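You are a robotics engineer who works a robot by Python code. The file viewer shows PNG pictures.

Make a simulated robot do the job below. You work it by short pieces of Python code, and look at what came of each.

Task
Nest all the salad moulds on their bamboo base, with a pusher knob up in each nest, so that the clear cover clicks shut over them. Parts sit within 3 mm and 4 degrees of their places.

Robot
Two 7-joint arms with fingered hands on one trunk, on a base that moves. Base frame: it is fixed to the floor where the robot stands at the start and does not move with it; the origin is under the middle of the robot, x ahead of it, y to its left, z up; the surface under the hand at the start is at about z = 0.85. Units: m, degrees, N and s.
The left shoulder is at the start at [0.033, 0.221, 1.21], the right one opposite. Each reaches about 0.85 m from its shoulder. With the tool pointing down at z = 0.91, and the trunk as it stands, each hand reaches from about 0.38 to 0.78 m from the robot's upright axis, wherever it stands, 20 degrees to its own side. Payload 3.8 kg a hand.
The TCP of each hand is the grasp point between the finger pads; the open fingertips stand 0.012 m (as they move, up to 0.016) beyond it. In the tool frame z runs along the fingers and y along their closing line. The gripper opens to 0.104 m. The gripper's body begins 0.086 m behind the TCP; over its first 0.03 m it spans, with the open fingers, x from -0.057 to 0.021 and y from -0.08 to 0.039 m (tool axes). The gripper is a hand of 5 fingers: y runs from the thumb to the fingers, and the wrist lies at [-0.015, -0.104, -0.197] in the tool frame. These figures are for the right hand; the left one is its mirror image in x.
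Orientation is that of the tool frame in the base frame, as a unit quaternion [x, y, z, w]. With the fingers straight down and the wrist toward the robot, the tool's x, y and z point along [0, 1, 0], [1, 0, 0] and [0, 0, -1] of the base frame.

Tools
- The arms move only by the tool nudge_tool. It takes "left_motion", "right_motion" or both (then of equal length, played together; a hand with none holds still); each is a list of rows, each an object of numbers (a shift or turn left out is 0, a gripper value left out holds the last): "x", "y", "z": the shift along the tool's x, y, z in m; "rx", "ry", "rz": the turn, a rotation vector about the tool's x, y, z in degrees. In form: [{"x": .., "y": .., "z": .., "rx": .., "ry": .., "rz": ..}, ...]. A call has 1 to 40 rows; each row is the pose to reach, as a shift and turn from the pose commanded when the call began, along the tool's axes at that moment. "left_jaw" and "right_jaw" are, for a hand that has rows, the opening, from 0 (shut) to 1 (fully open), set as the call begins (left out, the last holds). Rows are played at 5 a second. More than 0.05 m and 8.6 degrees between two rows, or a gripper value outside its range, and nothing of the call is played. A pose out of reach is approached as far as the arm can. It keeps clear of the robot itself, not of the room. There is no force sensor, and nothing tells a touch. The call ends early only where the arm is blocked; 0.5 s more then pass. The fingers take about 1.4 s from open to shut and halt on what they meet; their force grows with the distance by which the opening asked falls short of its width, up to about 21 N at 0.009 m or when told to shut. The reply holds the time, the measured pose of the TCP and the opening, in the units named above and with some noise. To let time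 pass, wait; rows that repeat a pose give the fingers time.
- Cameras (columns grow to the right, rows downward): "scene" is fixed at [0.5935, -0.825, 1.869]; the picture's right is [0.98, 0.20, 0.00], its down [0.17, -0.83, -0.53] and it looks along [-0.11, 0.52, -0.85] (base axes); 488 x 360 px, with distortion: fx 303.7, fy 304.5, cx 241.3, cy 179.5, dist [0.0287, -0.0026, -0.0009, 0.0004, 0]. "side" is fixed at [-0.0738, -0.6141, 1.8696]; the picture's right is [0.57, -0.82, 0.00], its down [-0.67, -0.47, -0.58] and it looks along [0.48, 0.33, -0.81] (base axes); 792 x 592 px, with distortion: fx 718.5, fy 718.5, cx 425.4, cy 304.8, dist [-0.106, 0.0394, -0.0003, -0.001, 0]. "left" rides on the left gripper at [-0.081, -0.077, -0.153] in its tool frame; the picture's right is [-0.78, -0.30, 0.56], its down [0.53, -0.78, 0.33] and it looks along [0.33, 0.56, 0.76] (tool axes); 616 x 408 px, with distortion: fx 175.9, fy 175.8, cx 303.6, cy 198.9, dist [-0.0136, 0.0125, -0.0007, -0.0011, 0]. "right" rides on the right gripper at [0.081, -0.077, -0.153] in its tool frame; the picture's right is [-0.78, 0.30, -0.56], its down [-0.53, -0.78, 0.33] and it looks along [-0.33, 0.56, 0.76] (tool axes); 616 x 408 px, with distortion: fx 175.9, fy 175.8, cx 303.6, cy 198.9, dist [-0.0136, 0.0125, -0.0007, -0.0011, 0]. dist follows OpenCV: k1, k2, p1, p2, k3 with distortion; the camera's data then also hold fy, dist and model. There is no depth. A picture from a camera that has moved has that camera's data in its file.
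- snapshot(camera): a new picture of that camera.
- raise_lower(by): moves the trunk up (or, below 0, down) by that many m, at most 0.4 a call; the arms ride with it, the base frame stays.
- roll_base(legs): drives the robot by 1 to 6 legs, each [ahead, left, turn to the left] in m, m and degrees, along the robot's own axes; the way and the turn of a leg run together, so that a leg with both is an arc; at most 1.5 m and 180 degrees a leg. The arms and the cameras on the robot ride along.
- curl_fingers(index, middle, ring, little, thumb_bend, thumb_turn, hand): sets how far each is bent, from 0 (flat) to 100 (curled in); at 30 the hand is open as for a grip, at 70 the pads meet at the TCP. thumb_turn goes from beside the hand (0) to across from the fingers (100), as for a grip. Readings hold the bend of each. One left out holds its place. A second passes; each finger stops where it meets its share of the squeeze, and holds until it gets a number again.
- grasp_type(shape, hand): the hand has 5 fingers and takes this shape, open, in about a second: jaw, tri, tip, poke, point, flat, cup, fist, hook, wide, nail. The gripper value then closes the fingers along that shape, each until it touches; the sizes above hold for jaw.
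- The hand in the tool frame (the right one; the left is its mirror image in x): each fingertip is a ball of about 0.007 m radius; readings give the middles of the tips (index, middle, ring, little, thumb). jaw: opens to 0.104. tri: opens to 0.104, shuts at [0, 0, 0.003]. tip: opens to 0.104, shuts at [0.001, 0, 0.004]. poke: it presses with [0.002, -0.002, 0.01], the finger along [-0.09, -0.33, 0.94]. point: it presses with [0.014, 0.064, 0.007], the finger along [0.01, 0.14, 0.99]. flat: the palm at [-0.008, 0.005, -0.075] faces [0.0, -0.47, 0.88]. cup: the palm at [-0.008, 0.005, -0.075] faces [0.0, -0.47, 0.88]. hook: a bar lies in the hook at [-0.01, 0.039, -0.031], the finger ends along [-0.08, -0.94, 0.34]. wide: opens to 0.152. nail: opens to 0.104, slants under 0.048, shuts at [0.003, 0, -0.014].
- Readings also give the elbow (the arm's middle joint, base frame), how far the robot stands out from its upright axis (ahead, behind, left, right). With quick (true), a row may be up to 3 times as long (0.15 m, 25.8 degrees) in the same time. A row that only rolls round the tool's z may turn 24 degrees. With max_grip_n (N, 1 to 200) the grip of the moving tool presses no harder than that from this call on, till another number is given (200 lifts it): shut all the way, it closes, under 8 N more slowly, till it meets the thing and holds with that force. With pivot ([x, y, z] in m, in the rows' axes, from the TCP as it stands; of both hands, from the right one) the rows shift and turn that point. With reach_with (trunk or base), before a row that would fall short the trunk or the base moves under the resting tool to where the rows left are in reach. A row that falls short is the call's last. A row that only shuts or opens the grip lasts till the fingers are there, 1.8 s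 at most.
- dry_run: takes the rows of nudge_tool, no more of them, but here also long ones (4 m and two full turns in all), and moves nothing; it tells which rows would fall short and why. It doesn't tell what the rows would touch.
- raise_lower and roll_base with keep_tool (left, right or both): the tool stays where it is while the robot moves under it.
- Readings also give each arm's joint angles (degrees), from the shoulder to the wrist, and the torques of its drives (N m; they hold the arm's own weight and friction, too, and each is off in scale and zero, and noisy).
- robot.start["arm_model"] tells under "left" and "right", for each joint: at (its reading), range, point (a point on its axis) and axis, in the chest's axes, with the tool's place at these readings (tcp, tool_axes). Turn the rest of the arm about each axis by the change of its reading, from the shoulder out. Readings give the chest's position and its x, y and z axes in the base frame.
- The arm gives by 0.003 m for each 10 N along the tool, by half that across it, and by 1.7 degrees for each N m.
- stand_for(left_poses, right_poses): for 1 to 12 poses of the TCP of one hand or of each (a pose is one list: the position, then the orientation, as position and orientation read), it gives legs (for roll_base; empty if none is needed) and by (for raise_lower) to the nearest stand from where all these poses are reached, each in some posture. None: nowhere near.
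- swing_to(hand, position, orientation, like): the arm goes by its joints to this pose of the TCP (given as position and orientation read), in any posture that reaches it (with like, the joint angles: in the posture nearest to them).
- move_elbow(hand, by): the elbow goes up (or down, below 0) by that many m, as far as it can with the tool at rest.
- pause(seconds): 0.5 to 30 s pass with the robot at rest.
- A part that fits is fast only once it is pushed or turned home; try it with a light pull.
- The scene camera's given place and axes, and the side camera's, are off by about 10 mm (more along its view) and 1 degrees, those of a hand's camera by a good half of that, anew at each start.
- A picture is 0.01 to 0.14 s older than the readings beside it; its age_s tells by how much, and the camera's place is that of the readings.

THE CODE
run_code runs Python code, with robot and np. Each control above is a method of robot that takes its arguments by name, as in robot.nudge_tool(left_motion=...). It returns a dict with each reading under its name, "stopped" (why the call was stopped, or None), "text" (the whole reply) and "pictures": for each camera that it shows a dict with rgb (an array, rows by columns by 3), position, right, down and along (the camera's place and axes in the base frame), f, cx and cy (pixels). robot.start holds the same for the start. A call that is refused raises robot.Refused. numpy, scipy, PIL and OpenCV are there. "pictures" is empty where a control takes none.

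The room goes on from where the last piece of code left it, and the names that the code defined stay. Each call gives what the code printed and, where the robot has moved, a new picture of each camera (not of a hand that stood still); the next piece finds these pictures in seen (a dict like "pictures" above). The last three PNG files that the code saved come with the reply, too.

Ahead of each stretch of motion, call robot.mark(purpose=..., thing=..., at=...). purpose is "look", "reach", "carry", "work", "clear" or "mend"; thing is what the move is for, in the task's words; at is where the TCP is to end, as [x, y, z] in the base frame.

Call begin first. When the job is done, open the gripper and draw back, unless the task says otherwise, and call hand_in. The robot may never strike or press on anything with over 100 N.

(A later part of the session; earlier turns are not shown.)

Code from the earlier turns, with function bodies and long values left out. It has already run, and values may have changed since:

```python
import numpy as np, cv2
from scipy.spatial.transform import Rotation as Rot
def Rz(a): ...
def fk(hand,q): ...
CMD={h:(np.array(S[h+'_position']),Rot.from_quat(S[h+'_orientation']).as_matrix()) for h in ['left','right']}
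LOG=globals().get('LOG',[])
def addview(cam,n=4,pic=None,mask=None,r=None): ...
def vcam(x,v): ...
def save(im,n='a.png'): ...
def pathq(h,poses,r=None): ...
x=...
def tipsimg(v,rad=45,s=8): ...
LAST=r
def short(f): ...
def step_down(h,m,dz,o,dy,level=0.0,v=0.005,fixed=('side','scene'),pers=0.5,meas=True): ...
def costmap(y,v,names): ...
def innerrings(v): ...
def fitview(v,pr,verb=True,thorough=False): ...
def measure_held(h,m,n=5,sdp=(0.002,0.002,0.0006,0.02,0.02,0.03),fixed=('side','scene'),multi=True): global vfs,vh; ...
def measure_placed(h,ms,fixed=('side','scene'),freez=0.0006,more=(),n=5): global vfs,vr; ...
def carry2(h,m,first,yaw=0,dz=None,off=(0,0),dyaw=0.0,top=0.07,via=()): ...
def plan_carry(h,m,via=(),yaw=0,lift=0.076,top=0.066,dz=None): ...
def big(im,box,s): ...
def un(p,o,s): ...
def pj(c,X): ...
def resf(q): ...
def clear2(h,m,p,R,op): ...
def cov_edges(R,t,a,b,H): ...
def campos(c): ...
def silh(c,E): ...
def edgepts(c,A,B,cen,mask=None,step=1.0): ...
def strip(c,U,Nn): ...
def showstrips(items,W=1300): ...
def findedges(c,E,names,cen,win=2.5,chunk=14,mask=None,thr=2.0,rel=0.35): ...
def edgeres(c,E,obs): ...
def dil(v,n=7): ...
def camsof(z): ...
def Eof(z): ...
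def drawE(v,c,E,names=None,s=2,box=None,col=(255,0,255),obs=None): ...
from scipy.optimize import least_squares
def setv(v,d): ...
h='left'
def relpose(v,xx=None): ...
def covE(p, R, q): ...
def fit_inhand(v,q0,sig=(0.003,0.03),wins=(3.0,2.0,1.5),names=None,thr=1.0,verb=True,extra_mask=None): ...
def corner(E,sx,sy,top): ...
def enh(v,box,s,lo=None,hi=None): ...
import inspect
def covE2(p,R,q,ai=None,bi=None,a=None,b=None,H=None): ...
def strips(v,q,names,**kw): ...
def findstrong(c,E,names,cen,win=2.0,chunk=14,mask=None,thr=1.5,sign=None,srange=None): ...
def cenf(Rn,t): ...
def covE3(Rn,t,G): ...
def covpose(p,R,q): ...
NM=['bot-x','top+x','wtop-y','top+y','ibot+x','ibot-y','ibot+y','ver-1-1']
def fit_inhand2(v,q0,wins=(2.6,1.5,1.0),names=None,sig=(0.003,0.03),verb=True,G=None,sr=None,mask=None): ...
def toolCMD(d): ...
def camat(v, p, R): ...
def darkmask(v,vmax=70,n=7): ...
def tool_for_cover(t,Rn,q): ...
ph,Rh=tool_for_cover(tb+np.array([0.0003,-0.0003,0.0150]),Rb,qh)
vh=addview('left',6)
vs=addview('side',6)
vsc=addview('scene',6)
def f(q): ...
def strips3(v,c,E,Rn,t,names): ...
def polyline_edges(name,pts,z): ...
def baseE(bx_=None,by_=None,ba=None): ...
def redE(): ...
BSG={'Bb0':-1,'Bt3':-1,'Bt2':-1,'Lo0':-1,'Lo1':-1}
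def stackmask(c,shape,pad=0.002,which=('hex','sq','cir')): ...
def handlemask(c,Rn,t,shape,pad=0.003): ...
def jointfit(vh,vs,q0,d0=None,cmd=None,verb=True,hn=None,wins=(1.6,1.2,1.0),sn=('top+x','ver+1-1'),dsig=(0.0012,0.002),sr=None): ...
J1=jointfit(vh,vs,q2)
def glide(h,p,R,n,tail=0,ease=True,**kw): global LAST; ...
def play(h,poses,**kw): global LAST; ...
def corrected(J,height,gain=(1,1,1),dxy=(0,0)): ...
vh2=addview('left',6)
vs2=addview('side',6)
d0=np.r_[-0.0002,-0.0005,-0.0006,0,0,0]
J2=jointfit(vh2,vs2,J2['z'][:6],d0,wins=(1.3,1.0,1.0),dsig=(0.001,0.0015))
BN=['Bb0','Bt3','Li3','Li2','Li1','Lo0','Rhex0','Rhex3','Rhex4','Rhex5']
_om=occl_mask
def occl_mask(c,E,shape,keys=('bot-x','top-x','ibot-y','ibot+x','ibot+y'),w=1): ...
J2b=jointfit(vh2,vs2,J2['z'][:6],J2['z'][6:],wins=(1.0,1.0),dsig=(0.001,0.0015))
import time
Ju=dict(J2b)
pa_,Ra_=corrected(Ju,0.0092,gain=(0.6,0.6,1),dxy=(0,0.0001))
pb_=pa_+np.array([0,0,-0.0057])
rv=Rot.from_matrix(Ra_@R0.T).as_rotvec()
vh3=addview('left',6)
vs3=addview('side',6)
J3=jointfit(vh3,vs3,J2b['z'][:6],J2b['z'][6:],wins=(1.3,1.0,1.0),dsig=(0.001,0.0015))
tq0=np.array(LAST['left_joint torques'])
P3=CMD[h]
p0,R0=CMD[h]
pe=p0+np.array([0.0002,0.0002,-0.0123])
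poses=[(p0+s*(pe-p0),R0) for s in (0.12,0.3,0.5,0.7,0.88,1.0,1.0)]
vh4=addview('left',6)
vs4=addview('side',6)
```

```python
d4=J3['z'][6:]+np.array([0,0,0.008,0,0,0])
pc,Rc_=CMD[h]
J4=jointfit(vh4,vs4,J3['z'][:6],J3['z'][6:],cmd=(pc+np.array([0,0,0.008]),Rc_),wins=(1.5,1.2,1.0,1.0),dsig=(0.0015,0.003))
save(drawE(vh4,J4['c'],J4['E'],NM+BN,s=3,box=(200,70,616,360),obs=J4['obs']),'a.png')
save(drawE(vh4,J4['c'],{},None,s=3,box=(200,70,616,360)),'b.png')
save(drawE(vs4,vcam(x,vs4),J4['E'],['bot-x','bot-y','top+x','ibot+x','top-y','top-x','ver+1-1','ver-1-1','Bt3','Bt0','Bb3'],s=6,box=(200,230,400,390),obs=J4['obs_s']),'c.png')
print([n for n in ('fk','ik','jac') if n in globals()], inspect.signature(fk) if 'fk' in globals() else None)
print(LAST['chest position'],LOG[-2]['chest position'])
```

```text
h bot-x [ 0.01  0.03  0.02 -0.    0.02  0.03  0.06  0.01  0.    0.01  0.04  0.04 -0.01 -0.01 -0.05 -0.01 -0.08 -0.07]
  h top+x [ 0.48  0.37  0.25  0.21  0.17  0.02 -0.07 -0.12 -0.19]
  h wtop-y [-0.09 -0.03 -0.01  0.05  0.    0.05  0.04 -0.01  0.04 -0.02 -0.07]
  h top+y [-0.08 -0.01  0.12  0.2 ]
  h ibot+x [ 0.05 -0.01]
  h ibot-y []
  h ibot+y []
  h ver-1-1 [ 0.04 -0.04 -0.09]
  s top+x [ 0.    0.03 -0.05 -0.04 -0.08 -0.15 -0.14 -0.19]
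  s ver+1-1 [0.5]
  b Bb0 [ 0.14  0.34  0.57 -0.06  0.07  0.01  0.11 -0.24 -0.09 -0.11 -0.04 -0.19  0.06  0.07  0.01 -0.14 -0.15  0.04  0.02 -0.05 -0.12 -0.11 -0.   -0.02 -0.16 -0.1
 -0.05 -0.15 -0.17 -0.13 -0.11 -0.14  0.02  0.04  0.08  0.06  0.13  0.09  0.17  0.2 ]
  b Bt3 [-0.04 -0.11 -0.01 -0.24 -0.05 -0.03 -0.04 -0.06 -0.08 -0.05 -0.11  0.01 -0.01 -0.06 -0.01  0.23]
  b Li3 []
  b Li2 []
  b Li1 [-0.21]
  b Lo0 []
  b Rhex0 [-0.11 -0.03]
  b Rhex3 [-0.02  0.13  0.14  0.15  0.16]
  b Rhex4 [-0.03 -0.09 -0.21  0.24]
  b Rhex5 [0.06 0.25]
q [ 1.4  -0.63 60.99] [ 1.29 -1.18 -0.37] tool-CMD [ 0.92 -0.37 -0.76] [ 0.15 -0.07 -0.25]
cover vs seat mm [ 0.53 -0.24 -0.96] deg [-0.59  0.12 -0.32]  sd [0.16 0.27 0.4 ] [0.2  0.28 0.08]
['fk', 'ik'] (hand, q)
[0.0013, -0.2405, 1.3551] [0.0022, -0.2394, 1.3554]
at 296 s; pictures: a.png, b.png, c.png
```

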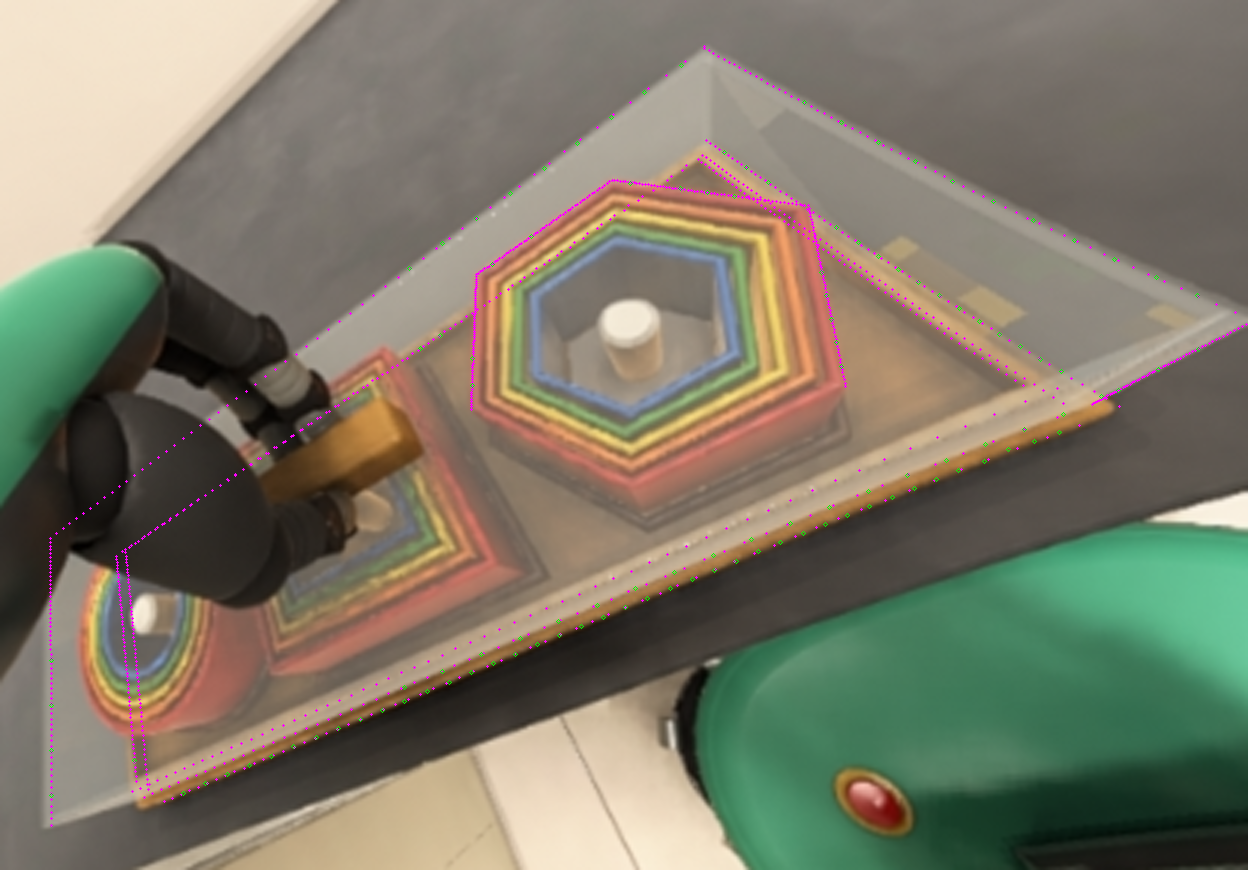

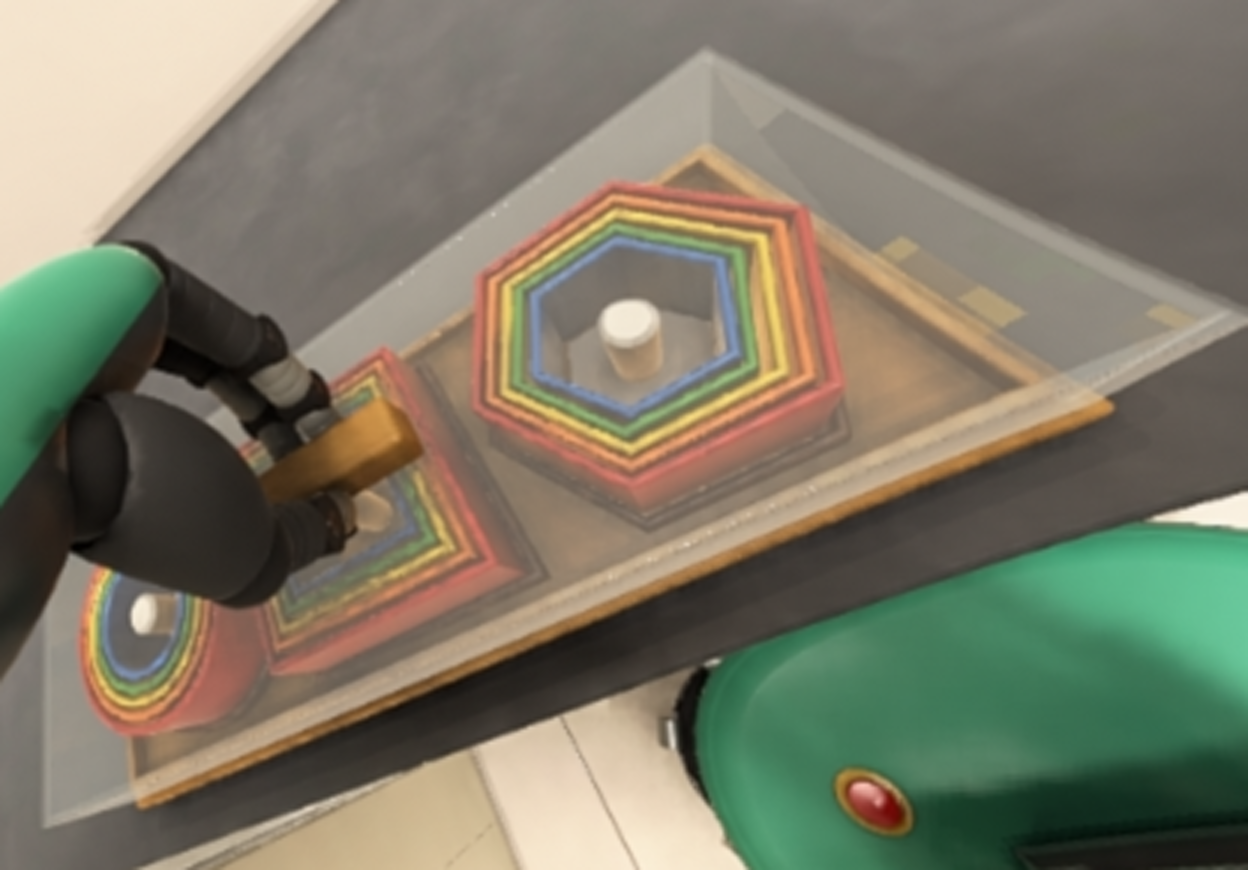

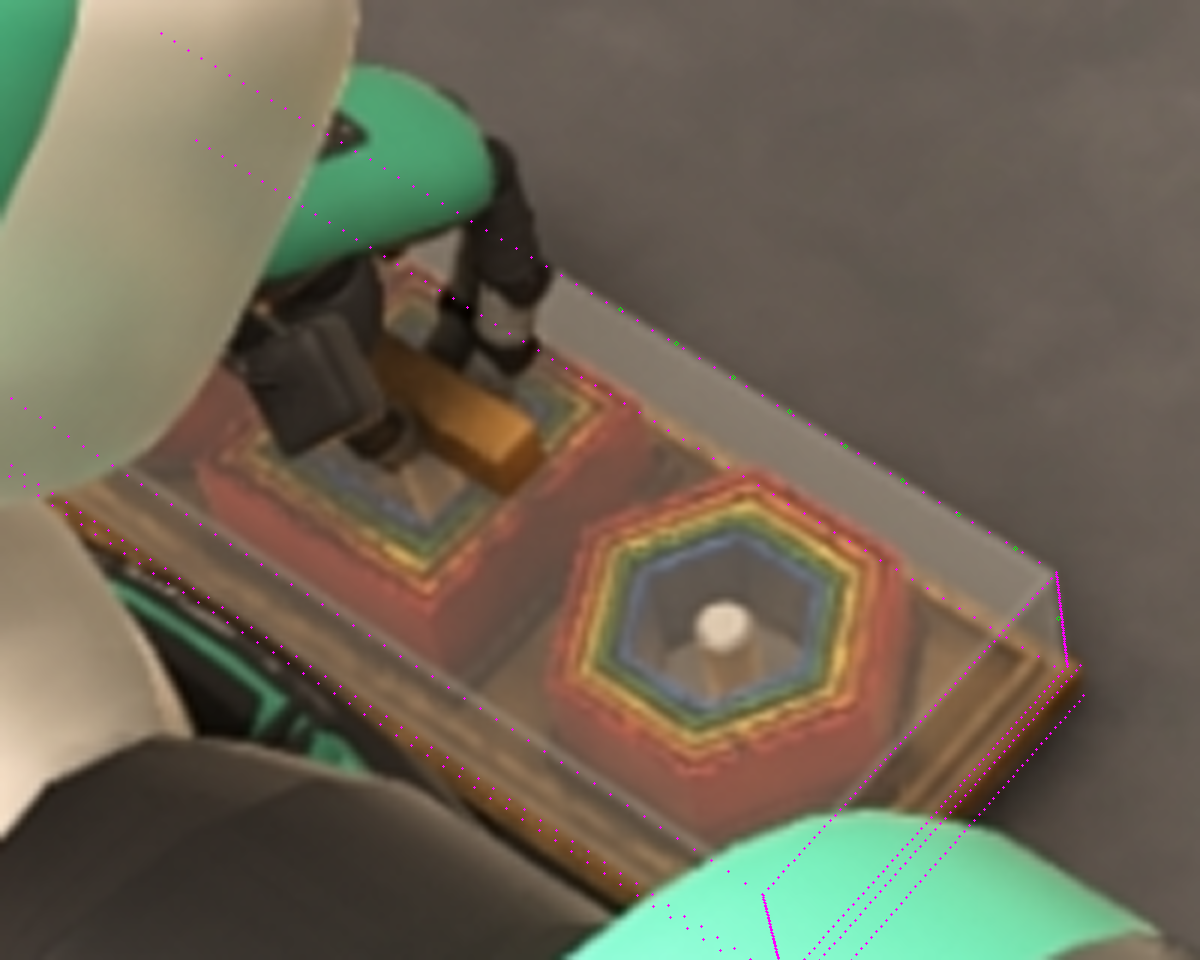

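```python
q0=J4['z'][:6].copy(); q0[4]=np.radians(-0.3); q0[0]=0.0012; q0[2]=0.0600
J4=jointfit(vh4,vs4,q0,J4['z'][6:],cmd=(pc+np.array([0,0,0.008]),Rc_),wins=(1.0,1.0,1.0),dsig=(0.0015,0.003))
save(drawE(vh4,J4['c'],J4['E'],NM+BN,s=3,box=(200,70,616,360),obs=J4['obs']),'a.png')
def wrench(r,dtq):
    q=np.array(r['left_joint angles'],float); cR_=np.array(r['chest axes']).T
    f0=fk('left',q); Jm=[]
    for i in range(7):
        qq=q.copy(); qq[i]+=0.01; f1=fk('left',qq)
        Jm.append(np.r_[cR_@(f1[0]-f0[0]),cR_@Rot.from_matrix(f1[1]@f0[1].T).as_rotvec()]/np.radians(0.01))
    Jm=np.array(Jm)
    F=np.linalg.lstsq(Jm[:,:3],dtq,rcond=None)[0]
    return F,Jm[:,2]
F,jz=wrench(LAST,np.array(LAST['left_joint torques'])-tq0); print('force by the hand',np.round(F,1),np.round(jz,3))
print('Fz only',jz@(np.array(LAST['left_joint torques'])-tq0)/(jz@jz))
```

```text
h bot-x [ 0.04  0.04  0.03 -0.    0.07  0.07  0.06  0.04  0.04  0.07  0.09  0.06  0.03  0.05  0.02  0.03 -0.01  0.02]
  h top+x [-0.12 -0.11 -0.11 -0.04  0.01 -0.01 -0.02  0.04  0.07]
  h wtop-y [-0.13 -0.09 -0.1  -0.06 -0.14 -0.11 -0.15 -0.22 -0.2  -0.29 -0.35]
  h top+y [0.25 0.15 0.11 0.29]
  h ibot+x [0.23 0.28 0.2 ]
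  h ibot-y [0.91 0.91 0.93 0.87 0.66 1.04]
  h ibot+y []
  h ver-1-1 [-0.11 -0.17 -0.21]
  s top+x [-0.16 -0.1  -0.07 -0.02 -0.03  0.03  0.02  0.07  0.1 ]
  s ver+1-1 [0.53]
  b Bb0 [ 0.15  0.34  0.58 -0.05  0.07  0.01  0.11 -0.24 -0.09 -0.11 -0.04 -0.2   0.06  0.07  0.01 -0.14 -0.15  0.04  0.01 -0.06 -0.13 -0.12 -0.01 -0.03 -0.17 -0.11
 -0.06 -0.16 -0.18 -0.14 -0.12 -0.16  0.01  0.03  0.07  0.05  0.11  0.07  0.15  0.19]
  b Bt3 [-0.03 -0.1  -0.   -0.24 -0.05 -0.02 -0.03 -0.06 -0.07 -0.05 -0.11  0.01 -0.01 -0.06 -0.01  0.23]
  b Li3 []
  b Li2 []
  b Li1 []
  b Lo0 []
  b Rhex0 [-0.15 -0.06]
  b Rhex3 [-0.04  0.11  0.12  0.13  0.14]
  b Rhex4 [-0.06 -0.12  0.21]
  b Rhex5 [0.03 0.21]
q [ 1.59 -0.77 59.56] [ 1.37 -0.37 -0.44] tool-CMD [ 0.9  -0.37 -0.62] [ 0.18 -0.07 -0.24]
cover vs seat mm [ 0.33 -0.03  0.61] deg [ 0.25  0.19 -0.23]  sd [0.16 0.28 0.48] [0.22 0.29 0.08]
force by the hand [  0.3   1.2 -12.1] [ 0.315  0.012  0.283  0.293 -0.068  0.062  0.009]
Fz only -12.068192088099543
at 296 s; pictures: a.png
```

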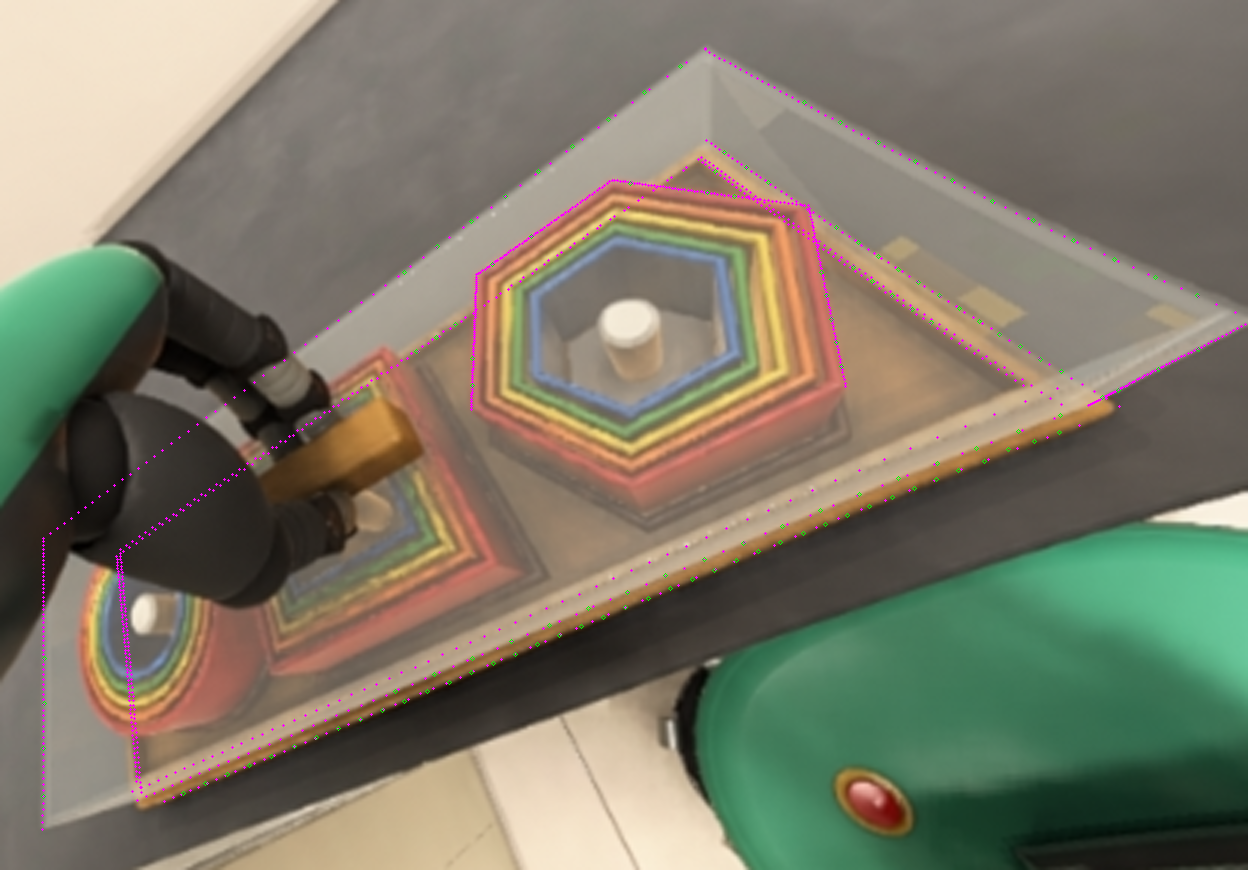

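```python
p0,R0=CMD[h]
pe2=p0+np.array([0,0,-0.006])
robot.mark(purpose='work',thing='clear cover',at=[float(v) for v in pe2])
r=play(h,[(p0+s*(pe2-p0),R0) for s in (0.3,0.7,1.0,1.0)])
dt=np.array(LAST['left_joint torques'])-tq0
print(LAST['left_fingertips'],LAST['left_width'],np.round(dt,2),np.round(wrench(LAST,dt)[0],1))
vh5=addview('left',6); vh5['vmax']=110; vs5=addview('side',6)
J5=jointfit(vh5,vs5,J4['z'][:6],J4['z'][6:],cmd=(pc+np.array([0,0,0.008]),Rc_),wins=(1.2,1.0,1.0),dsig=(0.0015,0.003))
save(drawE(vh5,J5['c'],J5['E'],NM+BN,s=3,box=(200,70,616,360),obs=J5['obs']),'a.png')
def diffim(a,b,box,s,g=4):
    A=a['pic']['rgb'].astype(np.float32); B=b['pic']['rgb'].astype(np.float32)
    B=B*(A.mean((0,1))/B.mean((0,1)))
    x0,y0,x1,y1=box
    return cv2.resize(np.clip(128+g*(B-A),0,255)[y0:y1,x0:x1].astype(np.uint8),None,fx=s,fy=s,interpolation=cv2.INTER_CUBIC)
save(diffim(vs4,vs5,(200,230,400,390),6),'b.png')
```

```text
t=297.2 left stopped=None p=[ 0.3548 -0.0051  0.9262] yaw=-1.46 tilt=[ 0.31 -1.3 ] err_mm=[ 2.1 -1.  12.9] err_deg=[-0.1  -0.18 -0.21] w=0.0112 q=[-16, 63, -27, 130, 7, -55, 60] elbow=[0.0218, 0.2359, 1.2087]
[[-0.0075, 0.0106, 0.0034], [0.0089, 0.0115, 0.0035], [0.0247, -0.0039, -0.0656], [0.0375, -0.005, -0.0705], [0.0018, -0.0166, 0.0039]] 0.0112 [-6.48 -1.11 -5.15 -7.92  1.27 -0.51 -0.11] [  7.3  -1.9 -28.6]
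  h bot-x [ 0.05  0.05  0.03  0.02  0.09  0.05  0.05  0.04  0.05  0.1   0.09  0.07  0.08  0.06  0.02  0.02 -0.04  0.  ]
  h top+x [-0.06 -0.1  -0.08 -0.04  0.01  0.09  0.06  0.05  0.07]
  h wtop-y [-0.16 -0.07 -0.1  -0.1  -0.15 -0.12 -0.11 -0.2  -0.19 -0.26 -0.3 ]
  h top+y [0.42 0.25 0.11 0.03]
  h ibot+x [0.28 0.36 0.2 ]
  h ibot-y [0.92 0.91 0.89 0.89 0.59 1.  ]
  h ibot+y []
  h ver-1-1 [-0.16 -0.23 -0.24]
  s top+x [-0.19 -0.13 -0.11 -0.04 -0.06  0.01 -0.01  0.05  0.07]
  s ver+1-1 [0.6]
  b Bb0 [-0.16  0.42  0.6  -0.01 -0.04  0.03  0.26 -0.01 -0.15 -0.01  0.06 -0.06  0.09  0.    0.03 -0.15 -0.15  0.02 -0.1  -0.11 -0.15 -0.11 -0.05 -0.12 -0.17 -0.03
 -0.09 -0.12 -0.16 -0.14 -0.09 -0.19 -0.08  0.    0.13  0.04  0.11  0.07  0.15  0.23]
  b Bt3 [-0.03 -0.12  0.01 -0.14 -0.1  -0.03 -0.03 -0.07 -0.11 -0.04 -0.08 -0.07  0.02 -0.02  0.    0.23]
  b Li3 []
  b Li2 []
  b Li1 []
  b Lo0 []
  b Rhex0 [-0.23 -0.05]
  b Rhex3 [-0.09  0.09  0.06  0.18  0.2 ]
  b Rhex4 [-0.05  0.15]
  b Rhex5 [-0.04]
q [ 1.89 -0.87 59.21] [ 1.41 -0.34 -0.45] tool-CMD [ 1.09 -0.79 -1.22] [ 0.17 -0.06 -0.26]
cover vs seat mm [ 0.41 -0.15  0.36] deg [ 0.26  0.25 -0.23]  sd [0.16 0.28 0.52] [0.23 0.29 0.08]
at 297 s; pictures: scene, side, a.png, b.png
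```

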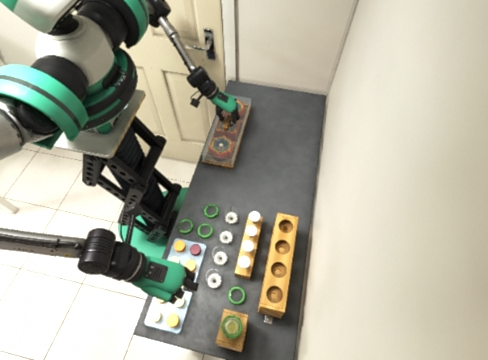

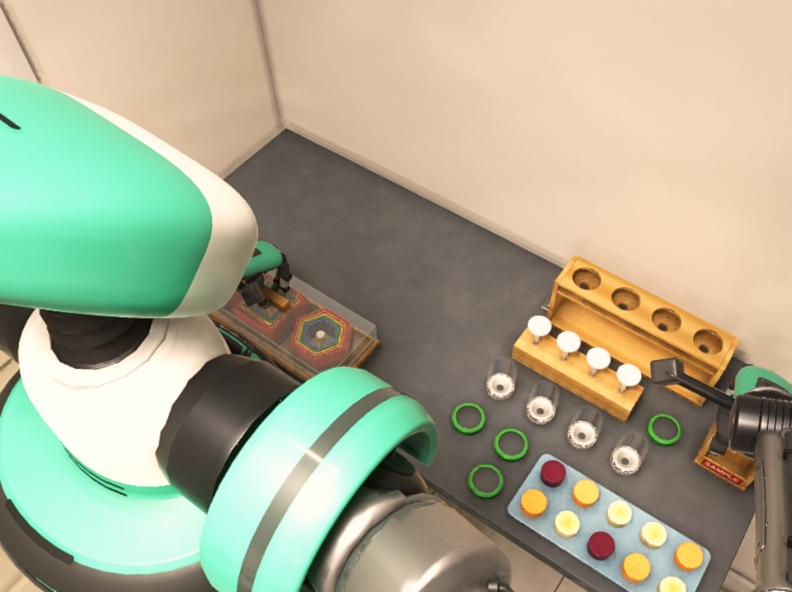

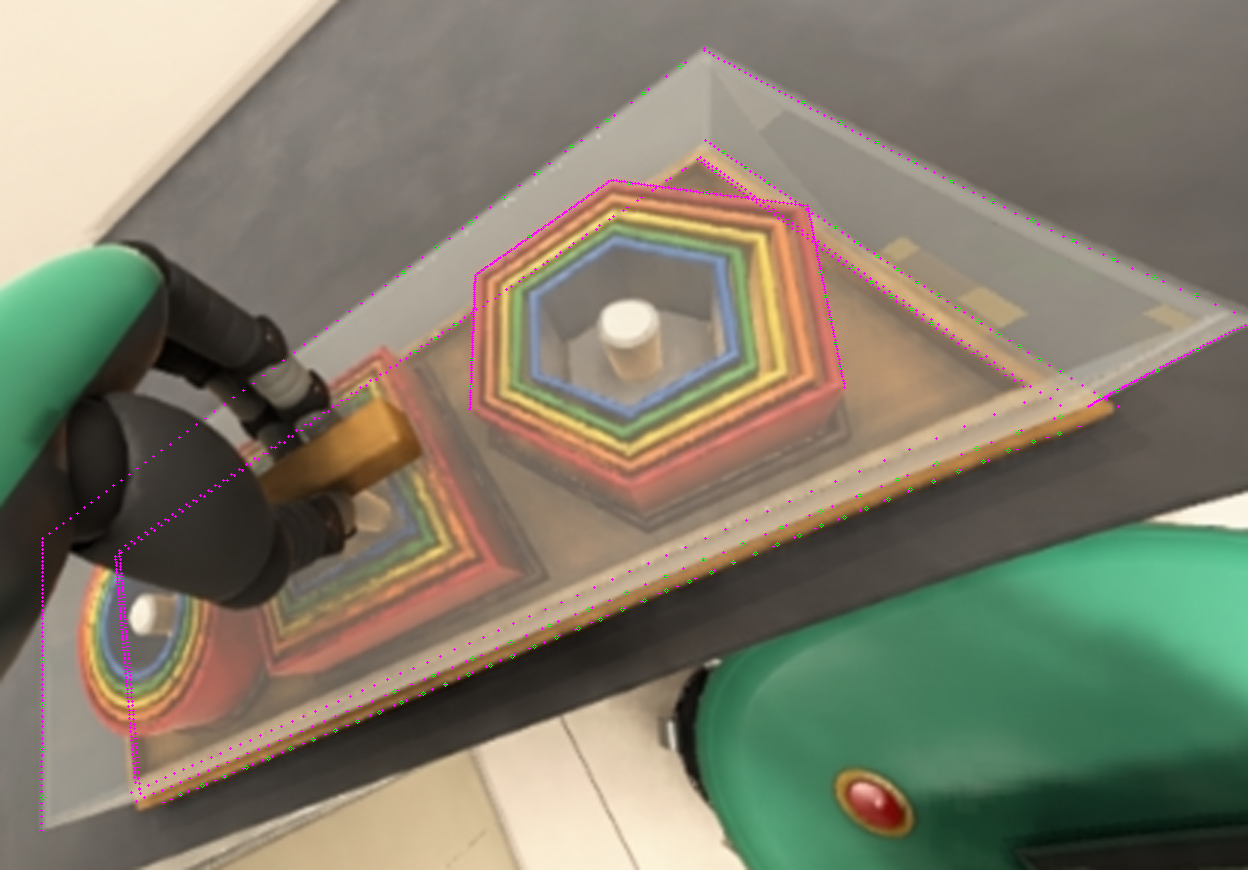

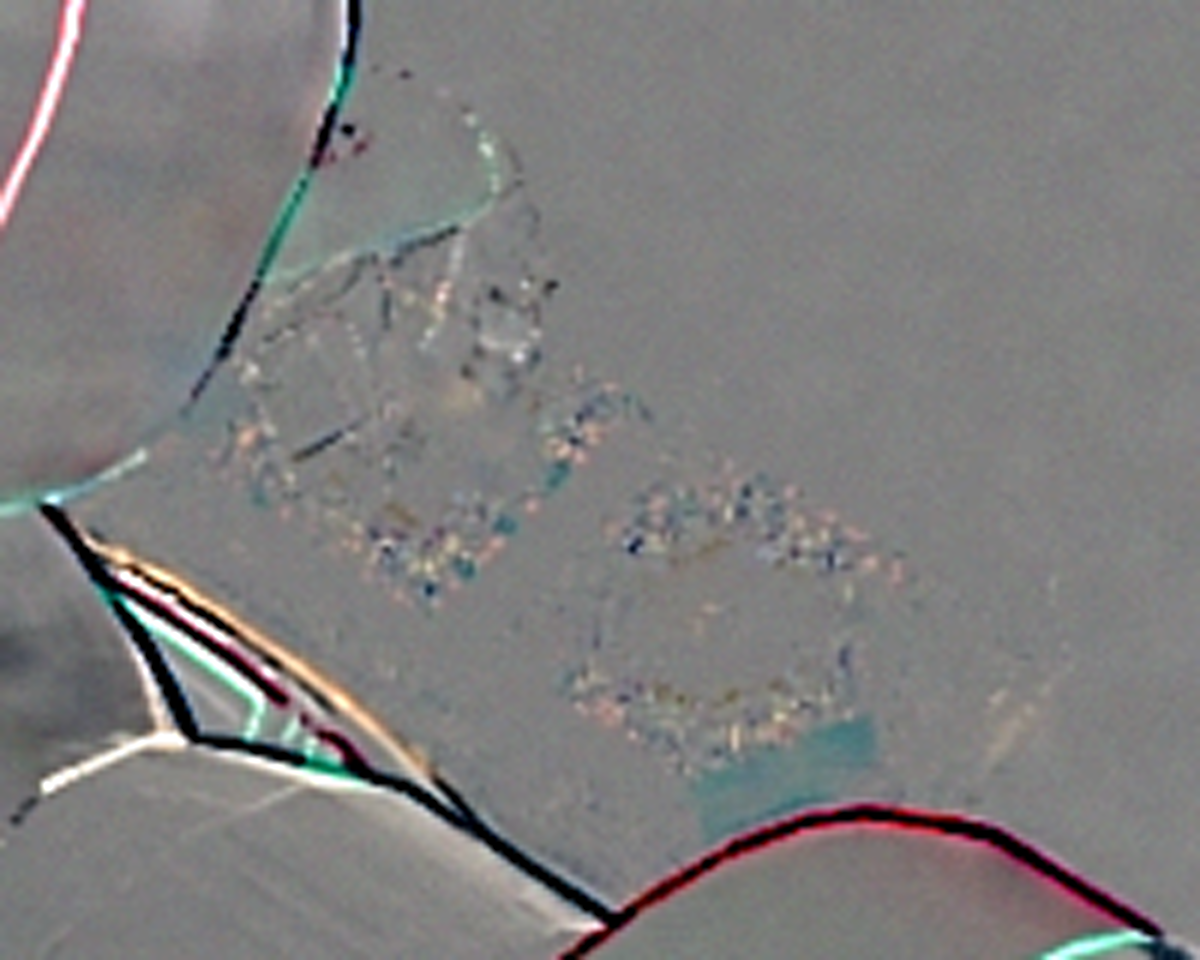

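```python
p0,R0=CMD[h]
pe3=np.array([p0[0],p0[1],P3[0][2]-0.0002])
robot.mark(purpose='work',thing='clear cover',at=[float(v) for v in pe3])
r=play(h,[(p0+s*(pe3-p0),R0) for s in (0.15,0.42,0.68,0.85,0.95,1.0,1.0)])
dt=np.array(LAST['left_joint torques'])-tq0
print(LAST['left_fingertips'],LAST['left_width'],np.round(dt,2),np.round(wrench(LAST,dt)[0],1))
vh6=addview('left',6); vh6['vmax']=110; vs6=addview('side',6); vsc6=addview('scene',6)
J6=jointfit(vh6,vs6,J4['z'][:6],np.r_[J4['z'][6:8],0,J4['z'][9:]],cmd=(pc+np.array([0,0,0.009]),Rc_),wins=(1.6,1.2,1.0,1.0),dsig=(0.002,0.003))
save(drawE(vh6,J6['c'],J6['E'],NM+BN,s=3,box=(200,70,616,360),obs=J6['obs']),'a.png')
save(diffim(vs4,vs6,(200,230,400,390),6),'b.png')
save(diffim(vs3,vs6,(200,230,400,390),6),'c.png')
```

```text
t=299.1 left stopped=None p=[ 0.3548 -0.005   0.9313] yaw=-1.62 tilt=[ 0.47 -0.82] err_mm=[ 2.1 -0.9 -0.1] err_deg=[ 0.07  0.3  -0.37] w=0.0103 q=[-17, 64, -26, 132, 8, -56, 61] elbow=[0.0269, 0.2378, 1.2112]
[[-0.0081, 0.012, 0.0041], [0.0086, 0.0118, 0.0048], [0.0247, -0.0039, -0.0656], [0.0375, -0.005, -0.0705], [-0.0002, -0.0155, 0.0029]] 0.0103 [ 0.67  0.83  0.28  0.44  0.01 -0.09  0.08] [-1.7  1.5  3.4]
  h bot-x [-0.07  0.02  0.03  0.01  0.07  0.05  0.03  0.05  0.05  0.04  0.09  0.05  0.02  0.02  0.02 -0.02  0.03]
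  h top+x [-0.04 -0.02 -0.03  0.06 -0.03  0.02 -0.01  0.    0.01]
  h wtop-y [-0.07 -0.05  0.02  0.06  0.    0.04  0.04  0.17 -0.01 -0.06]
  h top+y [-0.23 -0.29 -0.23 -0.07]
  h ibot+x []
  h ibot-y [-0.51]
  h ibot+y [0.51]
  h ver-1-1 [-0.16 -0.01  0.1 ]
  s top+x [0.03 0.11 0.1  0.12 0.09 0.1  0.12 0.13 0.11]
  s ver+1-1 [0.89]
  b Bb0 [-0.    0.61 -0.13  0.15  0.47  0.33 -0.01 -0.27 -0.12 -0.04 -0.32  0.23  0.03 -0.09  0.06 -0.15 -0.2  -0.04 -0.11 -0.09 -0.25 -0.17 -0.12 -0.23 -0.06 -0.12
 -0.23 -0.12 -0.13 -0.11 -0.06 -0.03 -0.04  0.03  0.1   0.13  0.03  0.22  0.29]
  b Bt3 [-0.08 -0.08 -0.12  0.04  0.    0.1   0.07  0.19  0.18  0.15  0.24  0.37  0.39  0.48]
  b Li3 [-0.63 -0.44 -0.21 -0.26 -0.26 -0.31 -0.24 -0.53 -0.38]
  b Li2 []
  b Li1 []
  b Lo0 []
  b Rhex0 [ 0.2   0.2  -0.11]
  b Rhex3 [-0.01  0.21  0.24 -0.19  0.4 ]
  b Rhex4 [0.42 0.21 0.22]
  b Rhex5 []
q [ 1.3  -0.64 61.12] [ 1.26 -0.37 -0.78] tool-CMD [1.1  0.02 2.49] [-0.01 -0.07 -0.25]
cover vs seat mm [ 0.7  -0.11  3.16] deg [0.06 0.08 0.1 ]  sd [0.17 0.28 0.52] [0.22 0.3  0.08]
at 299 s; pictures: scene, left, side, a.png, b.png, c.png
```

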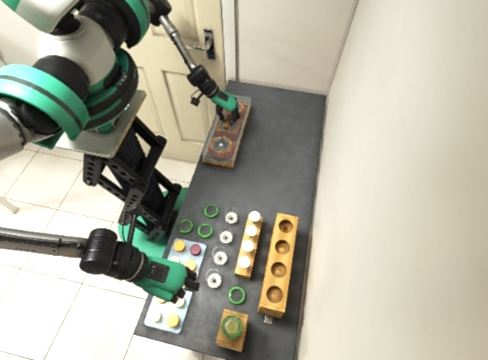

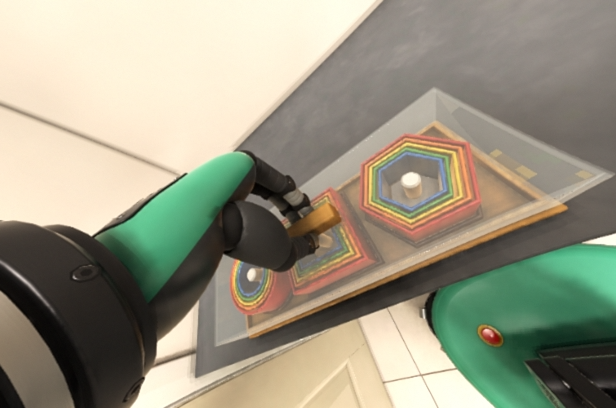

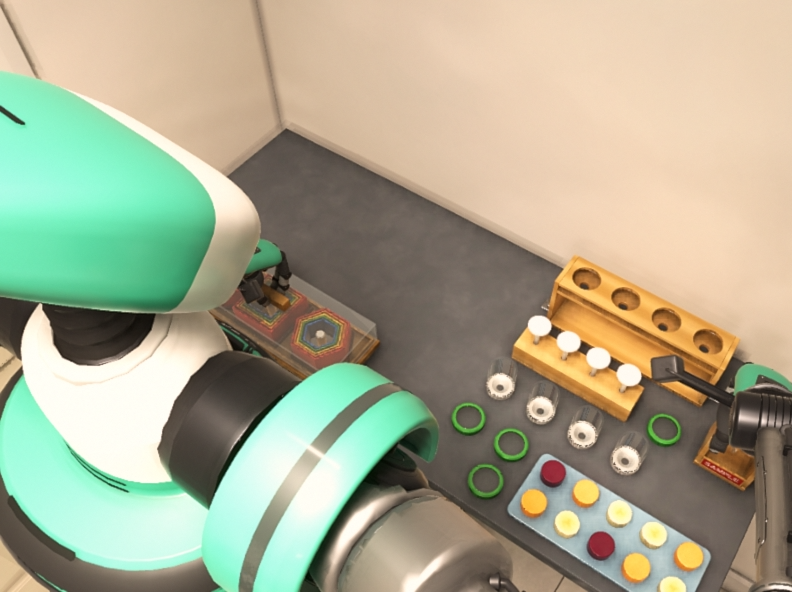

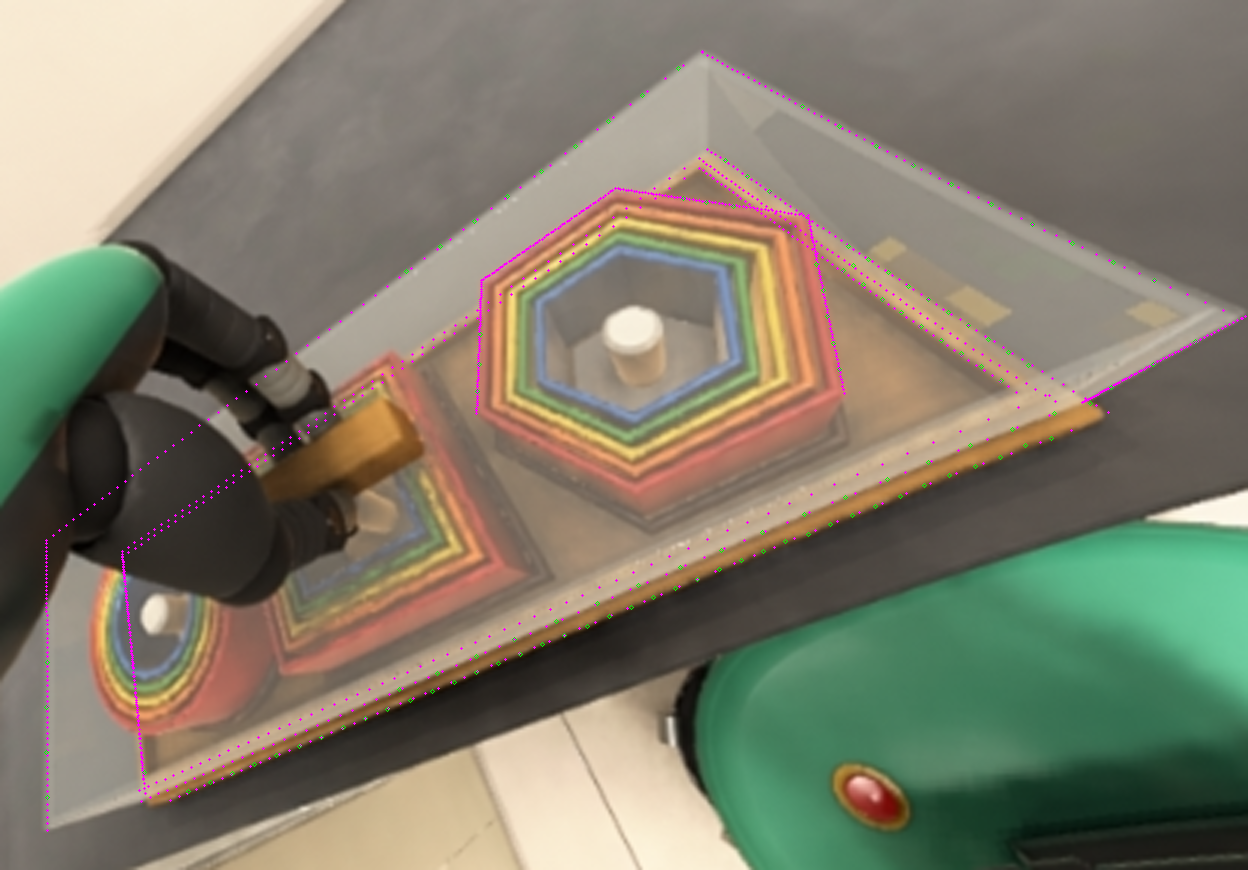

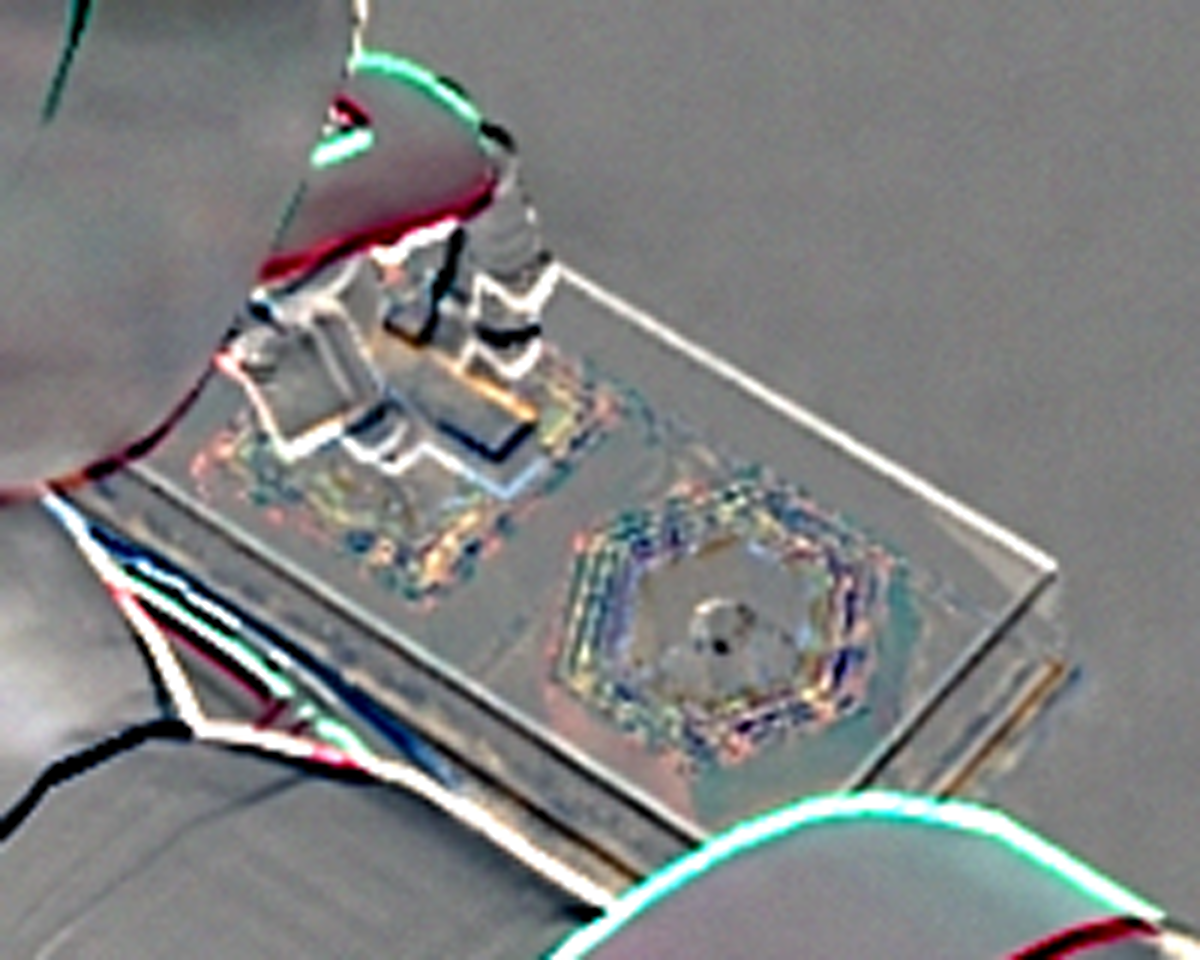

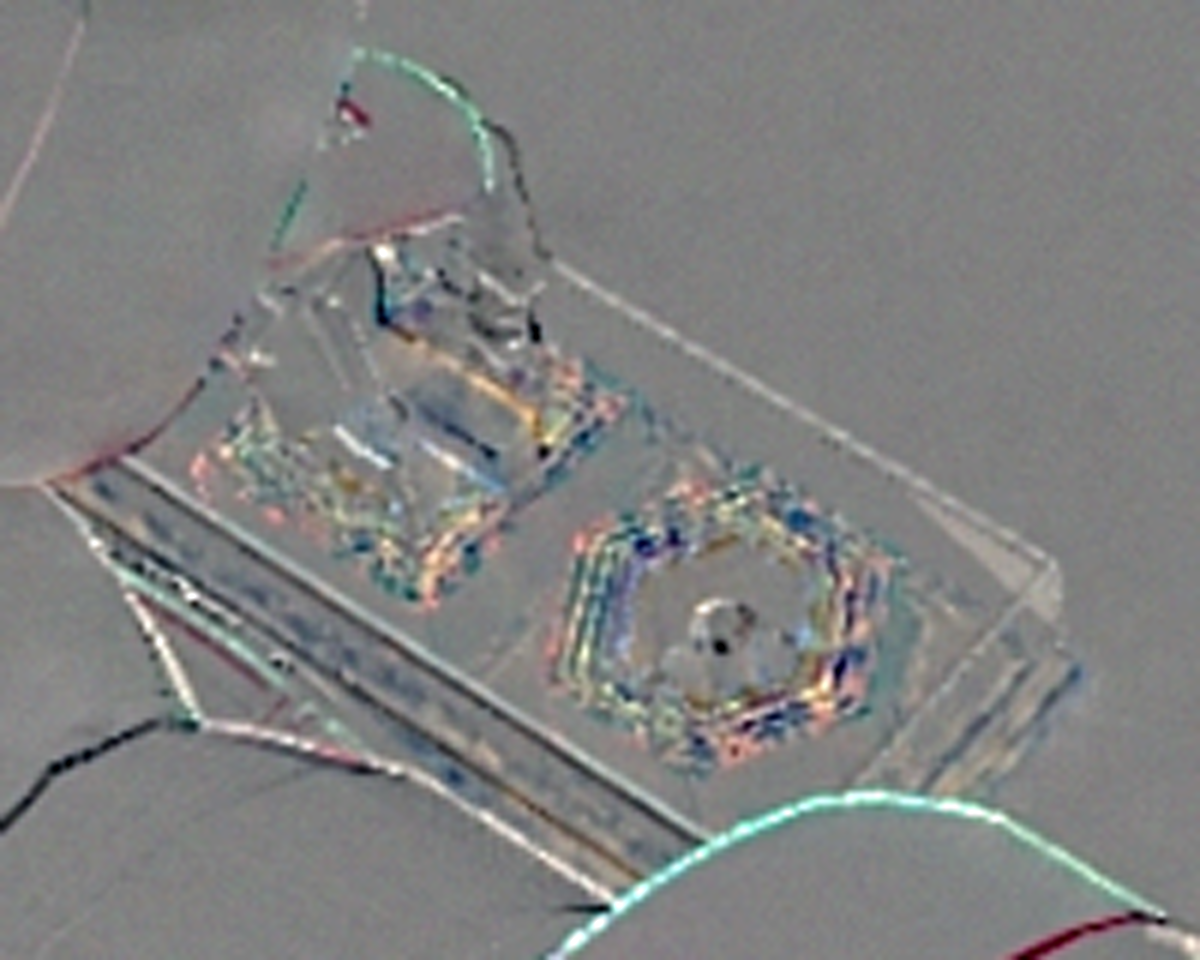

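```python
def shift(a,b,box,mask=None):
    A=a['pic']['rgb'].astype(np.float64); B=b['pic']['rgb'].astype(np.float64)
    from scipy.ndimage import gaussian_filter, shift as ndshift
    x0,y0,x1,y1=box
    A=gaussian_filter(A,(0.7,0.7,0)); B=gaussian_filter(B,(0.7,0.7,0))
    def f(z):
        Bs=np.stack([ndshift(B[y0-5:y1+5,x0-5:x1+5,k],(-z[1],-z[0]),order=3,mode='nearest')[5:-5,5:-5] for k in range(3)],-1)
        return ((Bs*z[2]+z[3])-A[y0:y1,x0:x1]).ravel()
    s=least_squares(f,[0,0,1,0],loss='soft_l1',f_scale=3,diff_step=None,x_scale=[1,1,0.1,10])
    return np.round(s.x[:2],3)
cs=vcam(x,vs6)
for nm,box in (('hex',(296,314,346,356)),('hexknob',(312,326,330,346)),('sq corner',(258,315,285,332)),('base corner',(374,338,384,350)),('rack',(570,262,640,320))):
    print(nm,[tuple(shift(vs3,v,box)) for v in (vs2,vs4,vs5,vs6)])
X=np.array([0.353,-0.105,0.905]); print('px per mm',[np.round((pj(cs,(X+0.001*e)[None])-pj(cs,X[None]))[0],3) for e in np.eye(3)])
csc=vcam(x,vsc6); print('scene px per mm',[np.round((pj(csc,(X+0.001*e)[None])-pj(csc,X[None]))[0],3) for e in np.eye(3)])
for nm,box in (('base -y end',(200,158,238,170)),('rack',(260,215,298,250))):
    print(nm,shift(vsc,vsc6,box))
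save(enh(vsc6,(190,85,270,175),10),'a.png')
save(enh(vs6,(330,300,400,380),12),'b.png')
save(enh(vs5,(330,300,400,380),12),'c.png')
```

```text
hex [(np.float64(-0.004), np.float64(-0.001)), (np.float64(0.002), np.float64(0.0)), (np.float64(-0.007), np.float64(-0.022)), (np.float64(-0.276), np.float64(-0.087))]
hexknob [(np.float64(0.001), np.float64(-0.001)), (np.float64(-0.003), np.float64(0.002)), (np.float64(-0.017), np.float64(-0.008)), (np.float64(-0.275), np.float64(-0.146))]
sq corner [(np.float64(-0.021), np.float64(-0.08)), (np.float64(-0.05), np.float64(0.027)), (np.float64(0.009), np.float64(0.007)), (np.float64(-0.255), np.float64(-0.2))]
base corner [(np.float64(0.04), np.float64(0.065)), (np.float64(-0.03), np.float64(0.043)), (np.float64(-0.012), np.float64(0.055)), (np.float64(-0.28), np.float64(-0.17))]
rack [(np.float64(-0.0), np.float64(0.001)), (np.float64(0.004), np.float64(0.001)), (np.float64(0.005), np.float64(0.002)), (np.float64(-0.0), np.float64(0.001))]
px per mm [array([ 0.391, -0.425]), array([-0.478, -0.291]), array([-0.076, -0.344])]
scene px per mm [array([0.244, 0.042]), array([ 0.062, -0.195]), array([-0.015, -0.158])]
base -y end [-0.366 -0.081]
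rack [0.001 0.   ]
at 299 s; pictures: a.png, b.png, c.png
```

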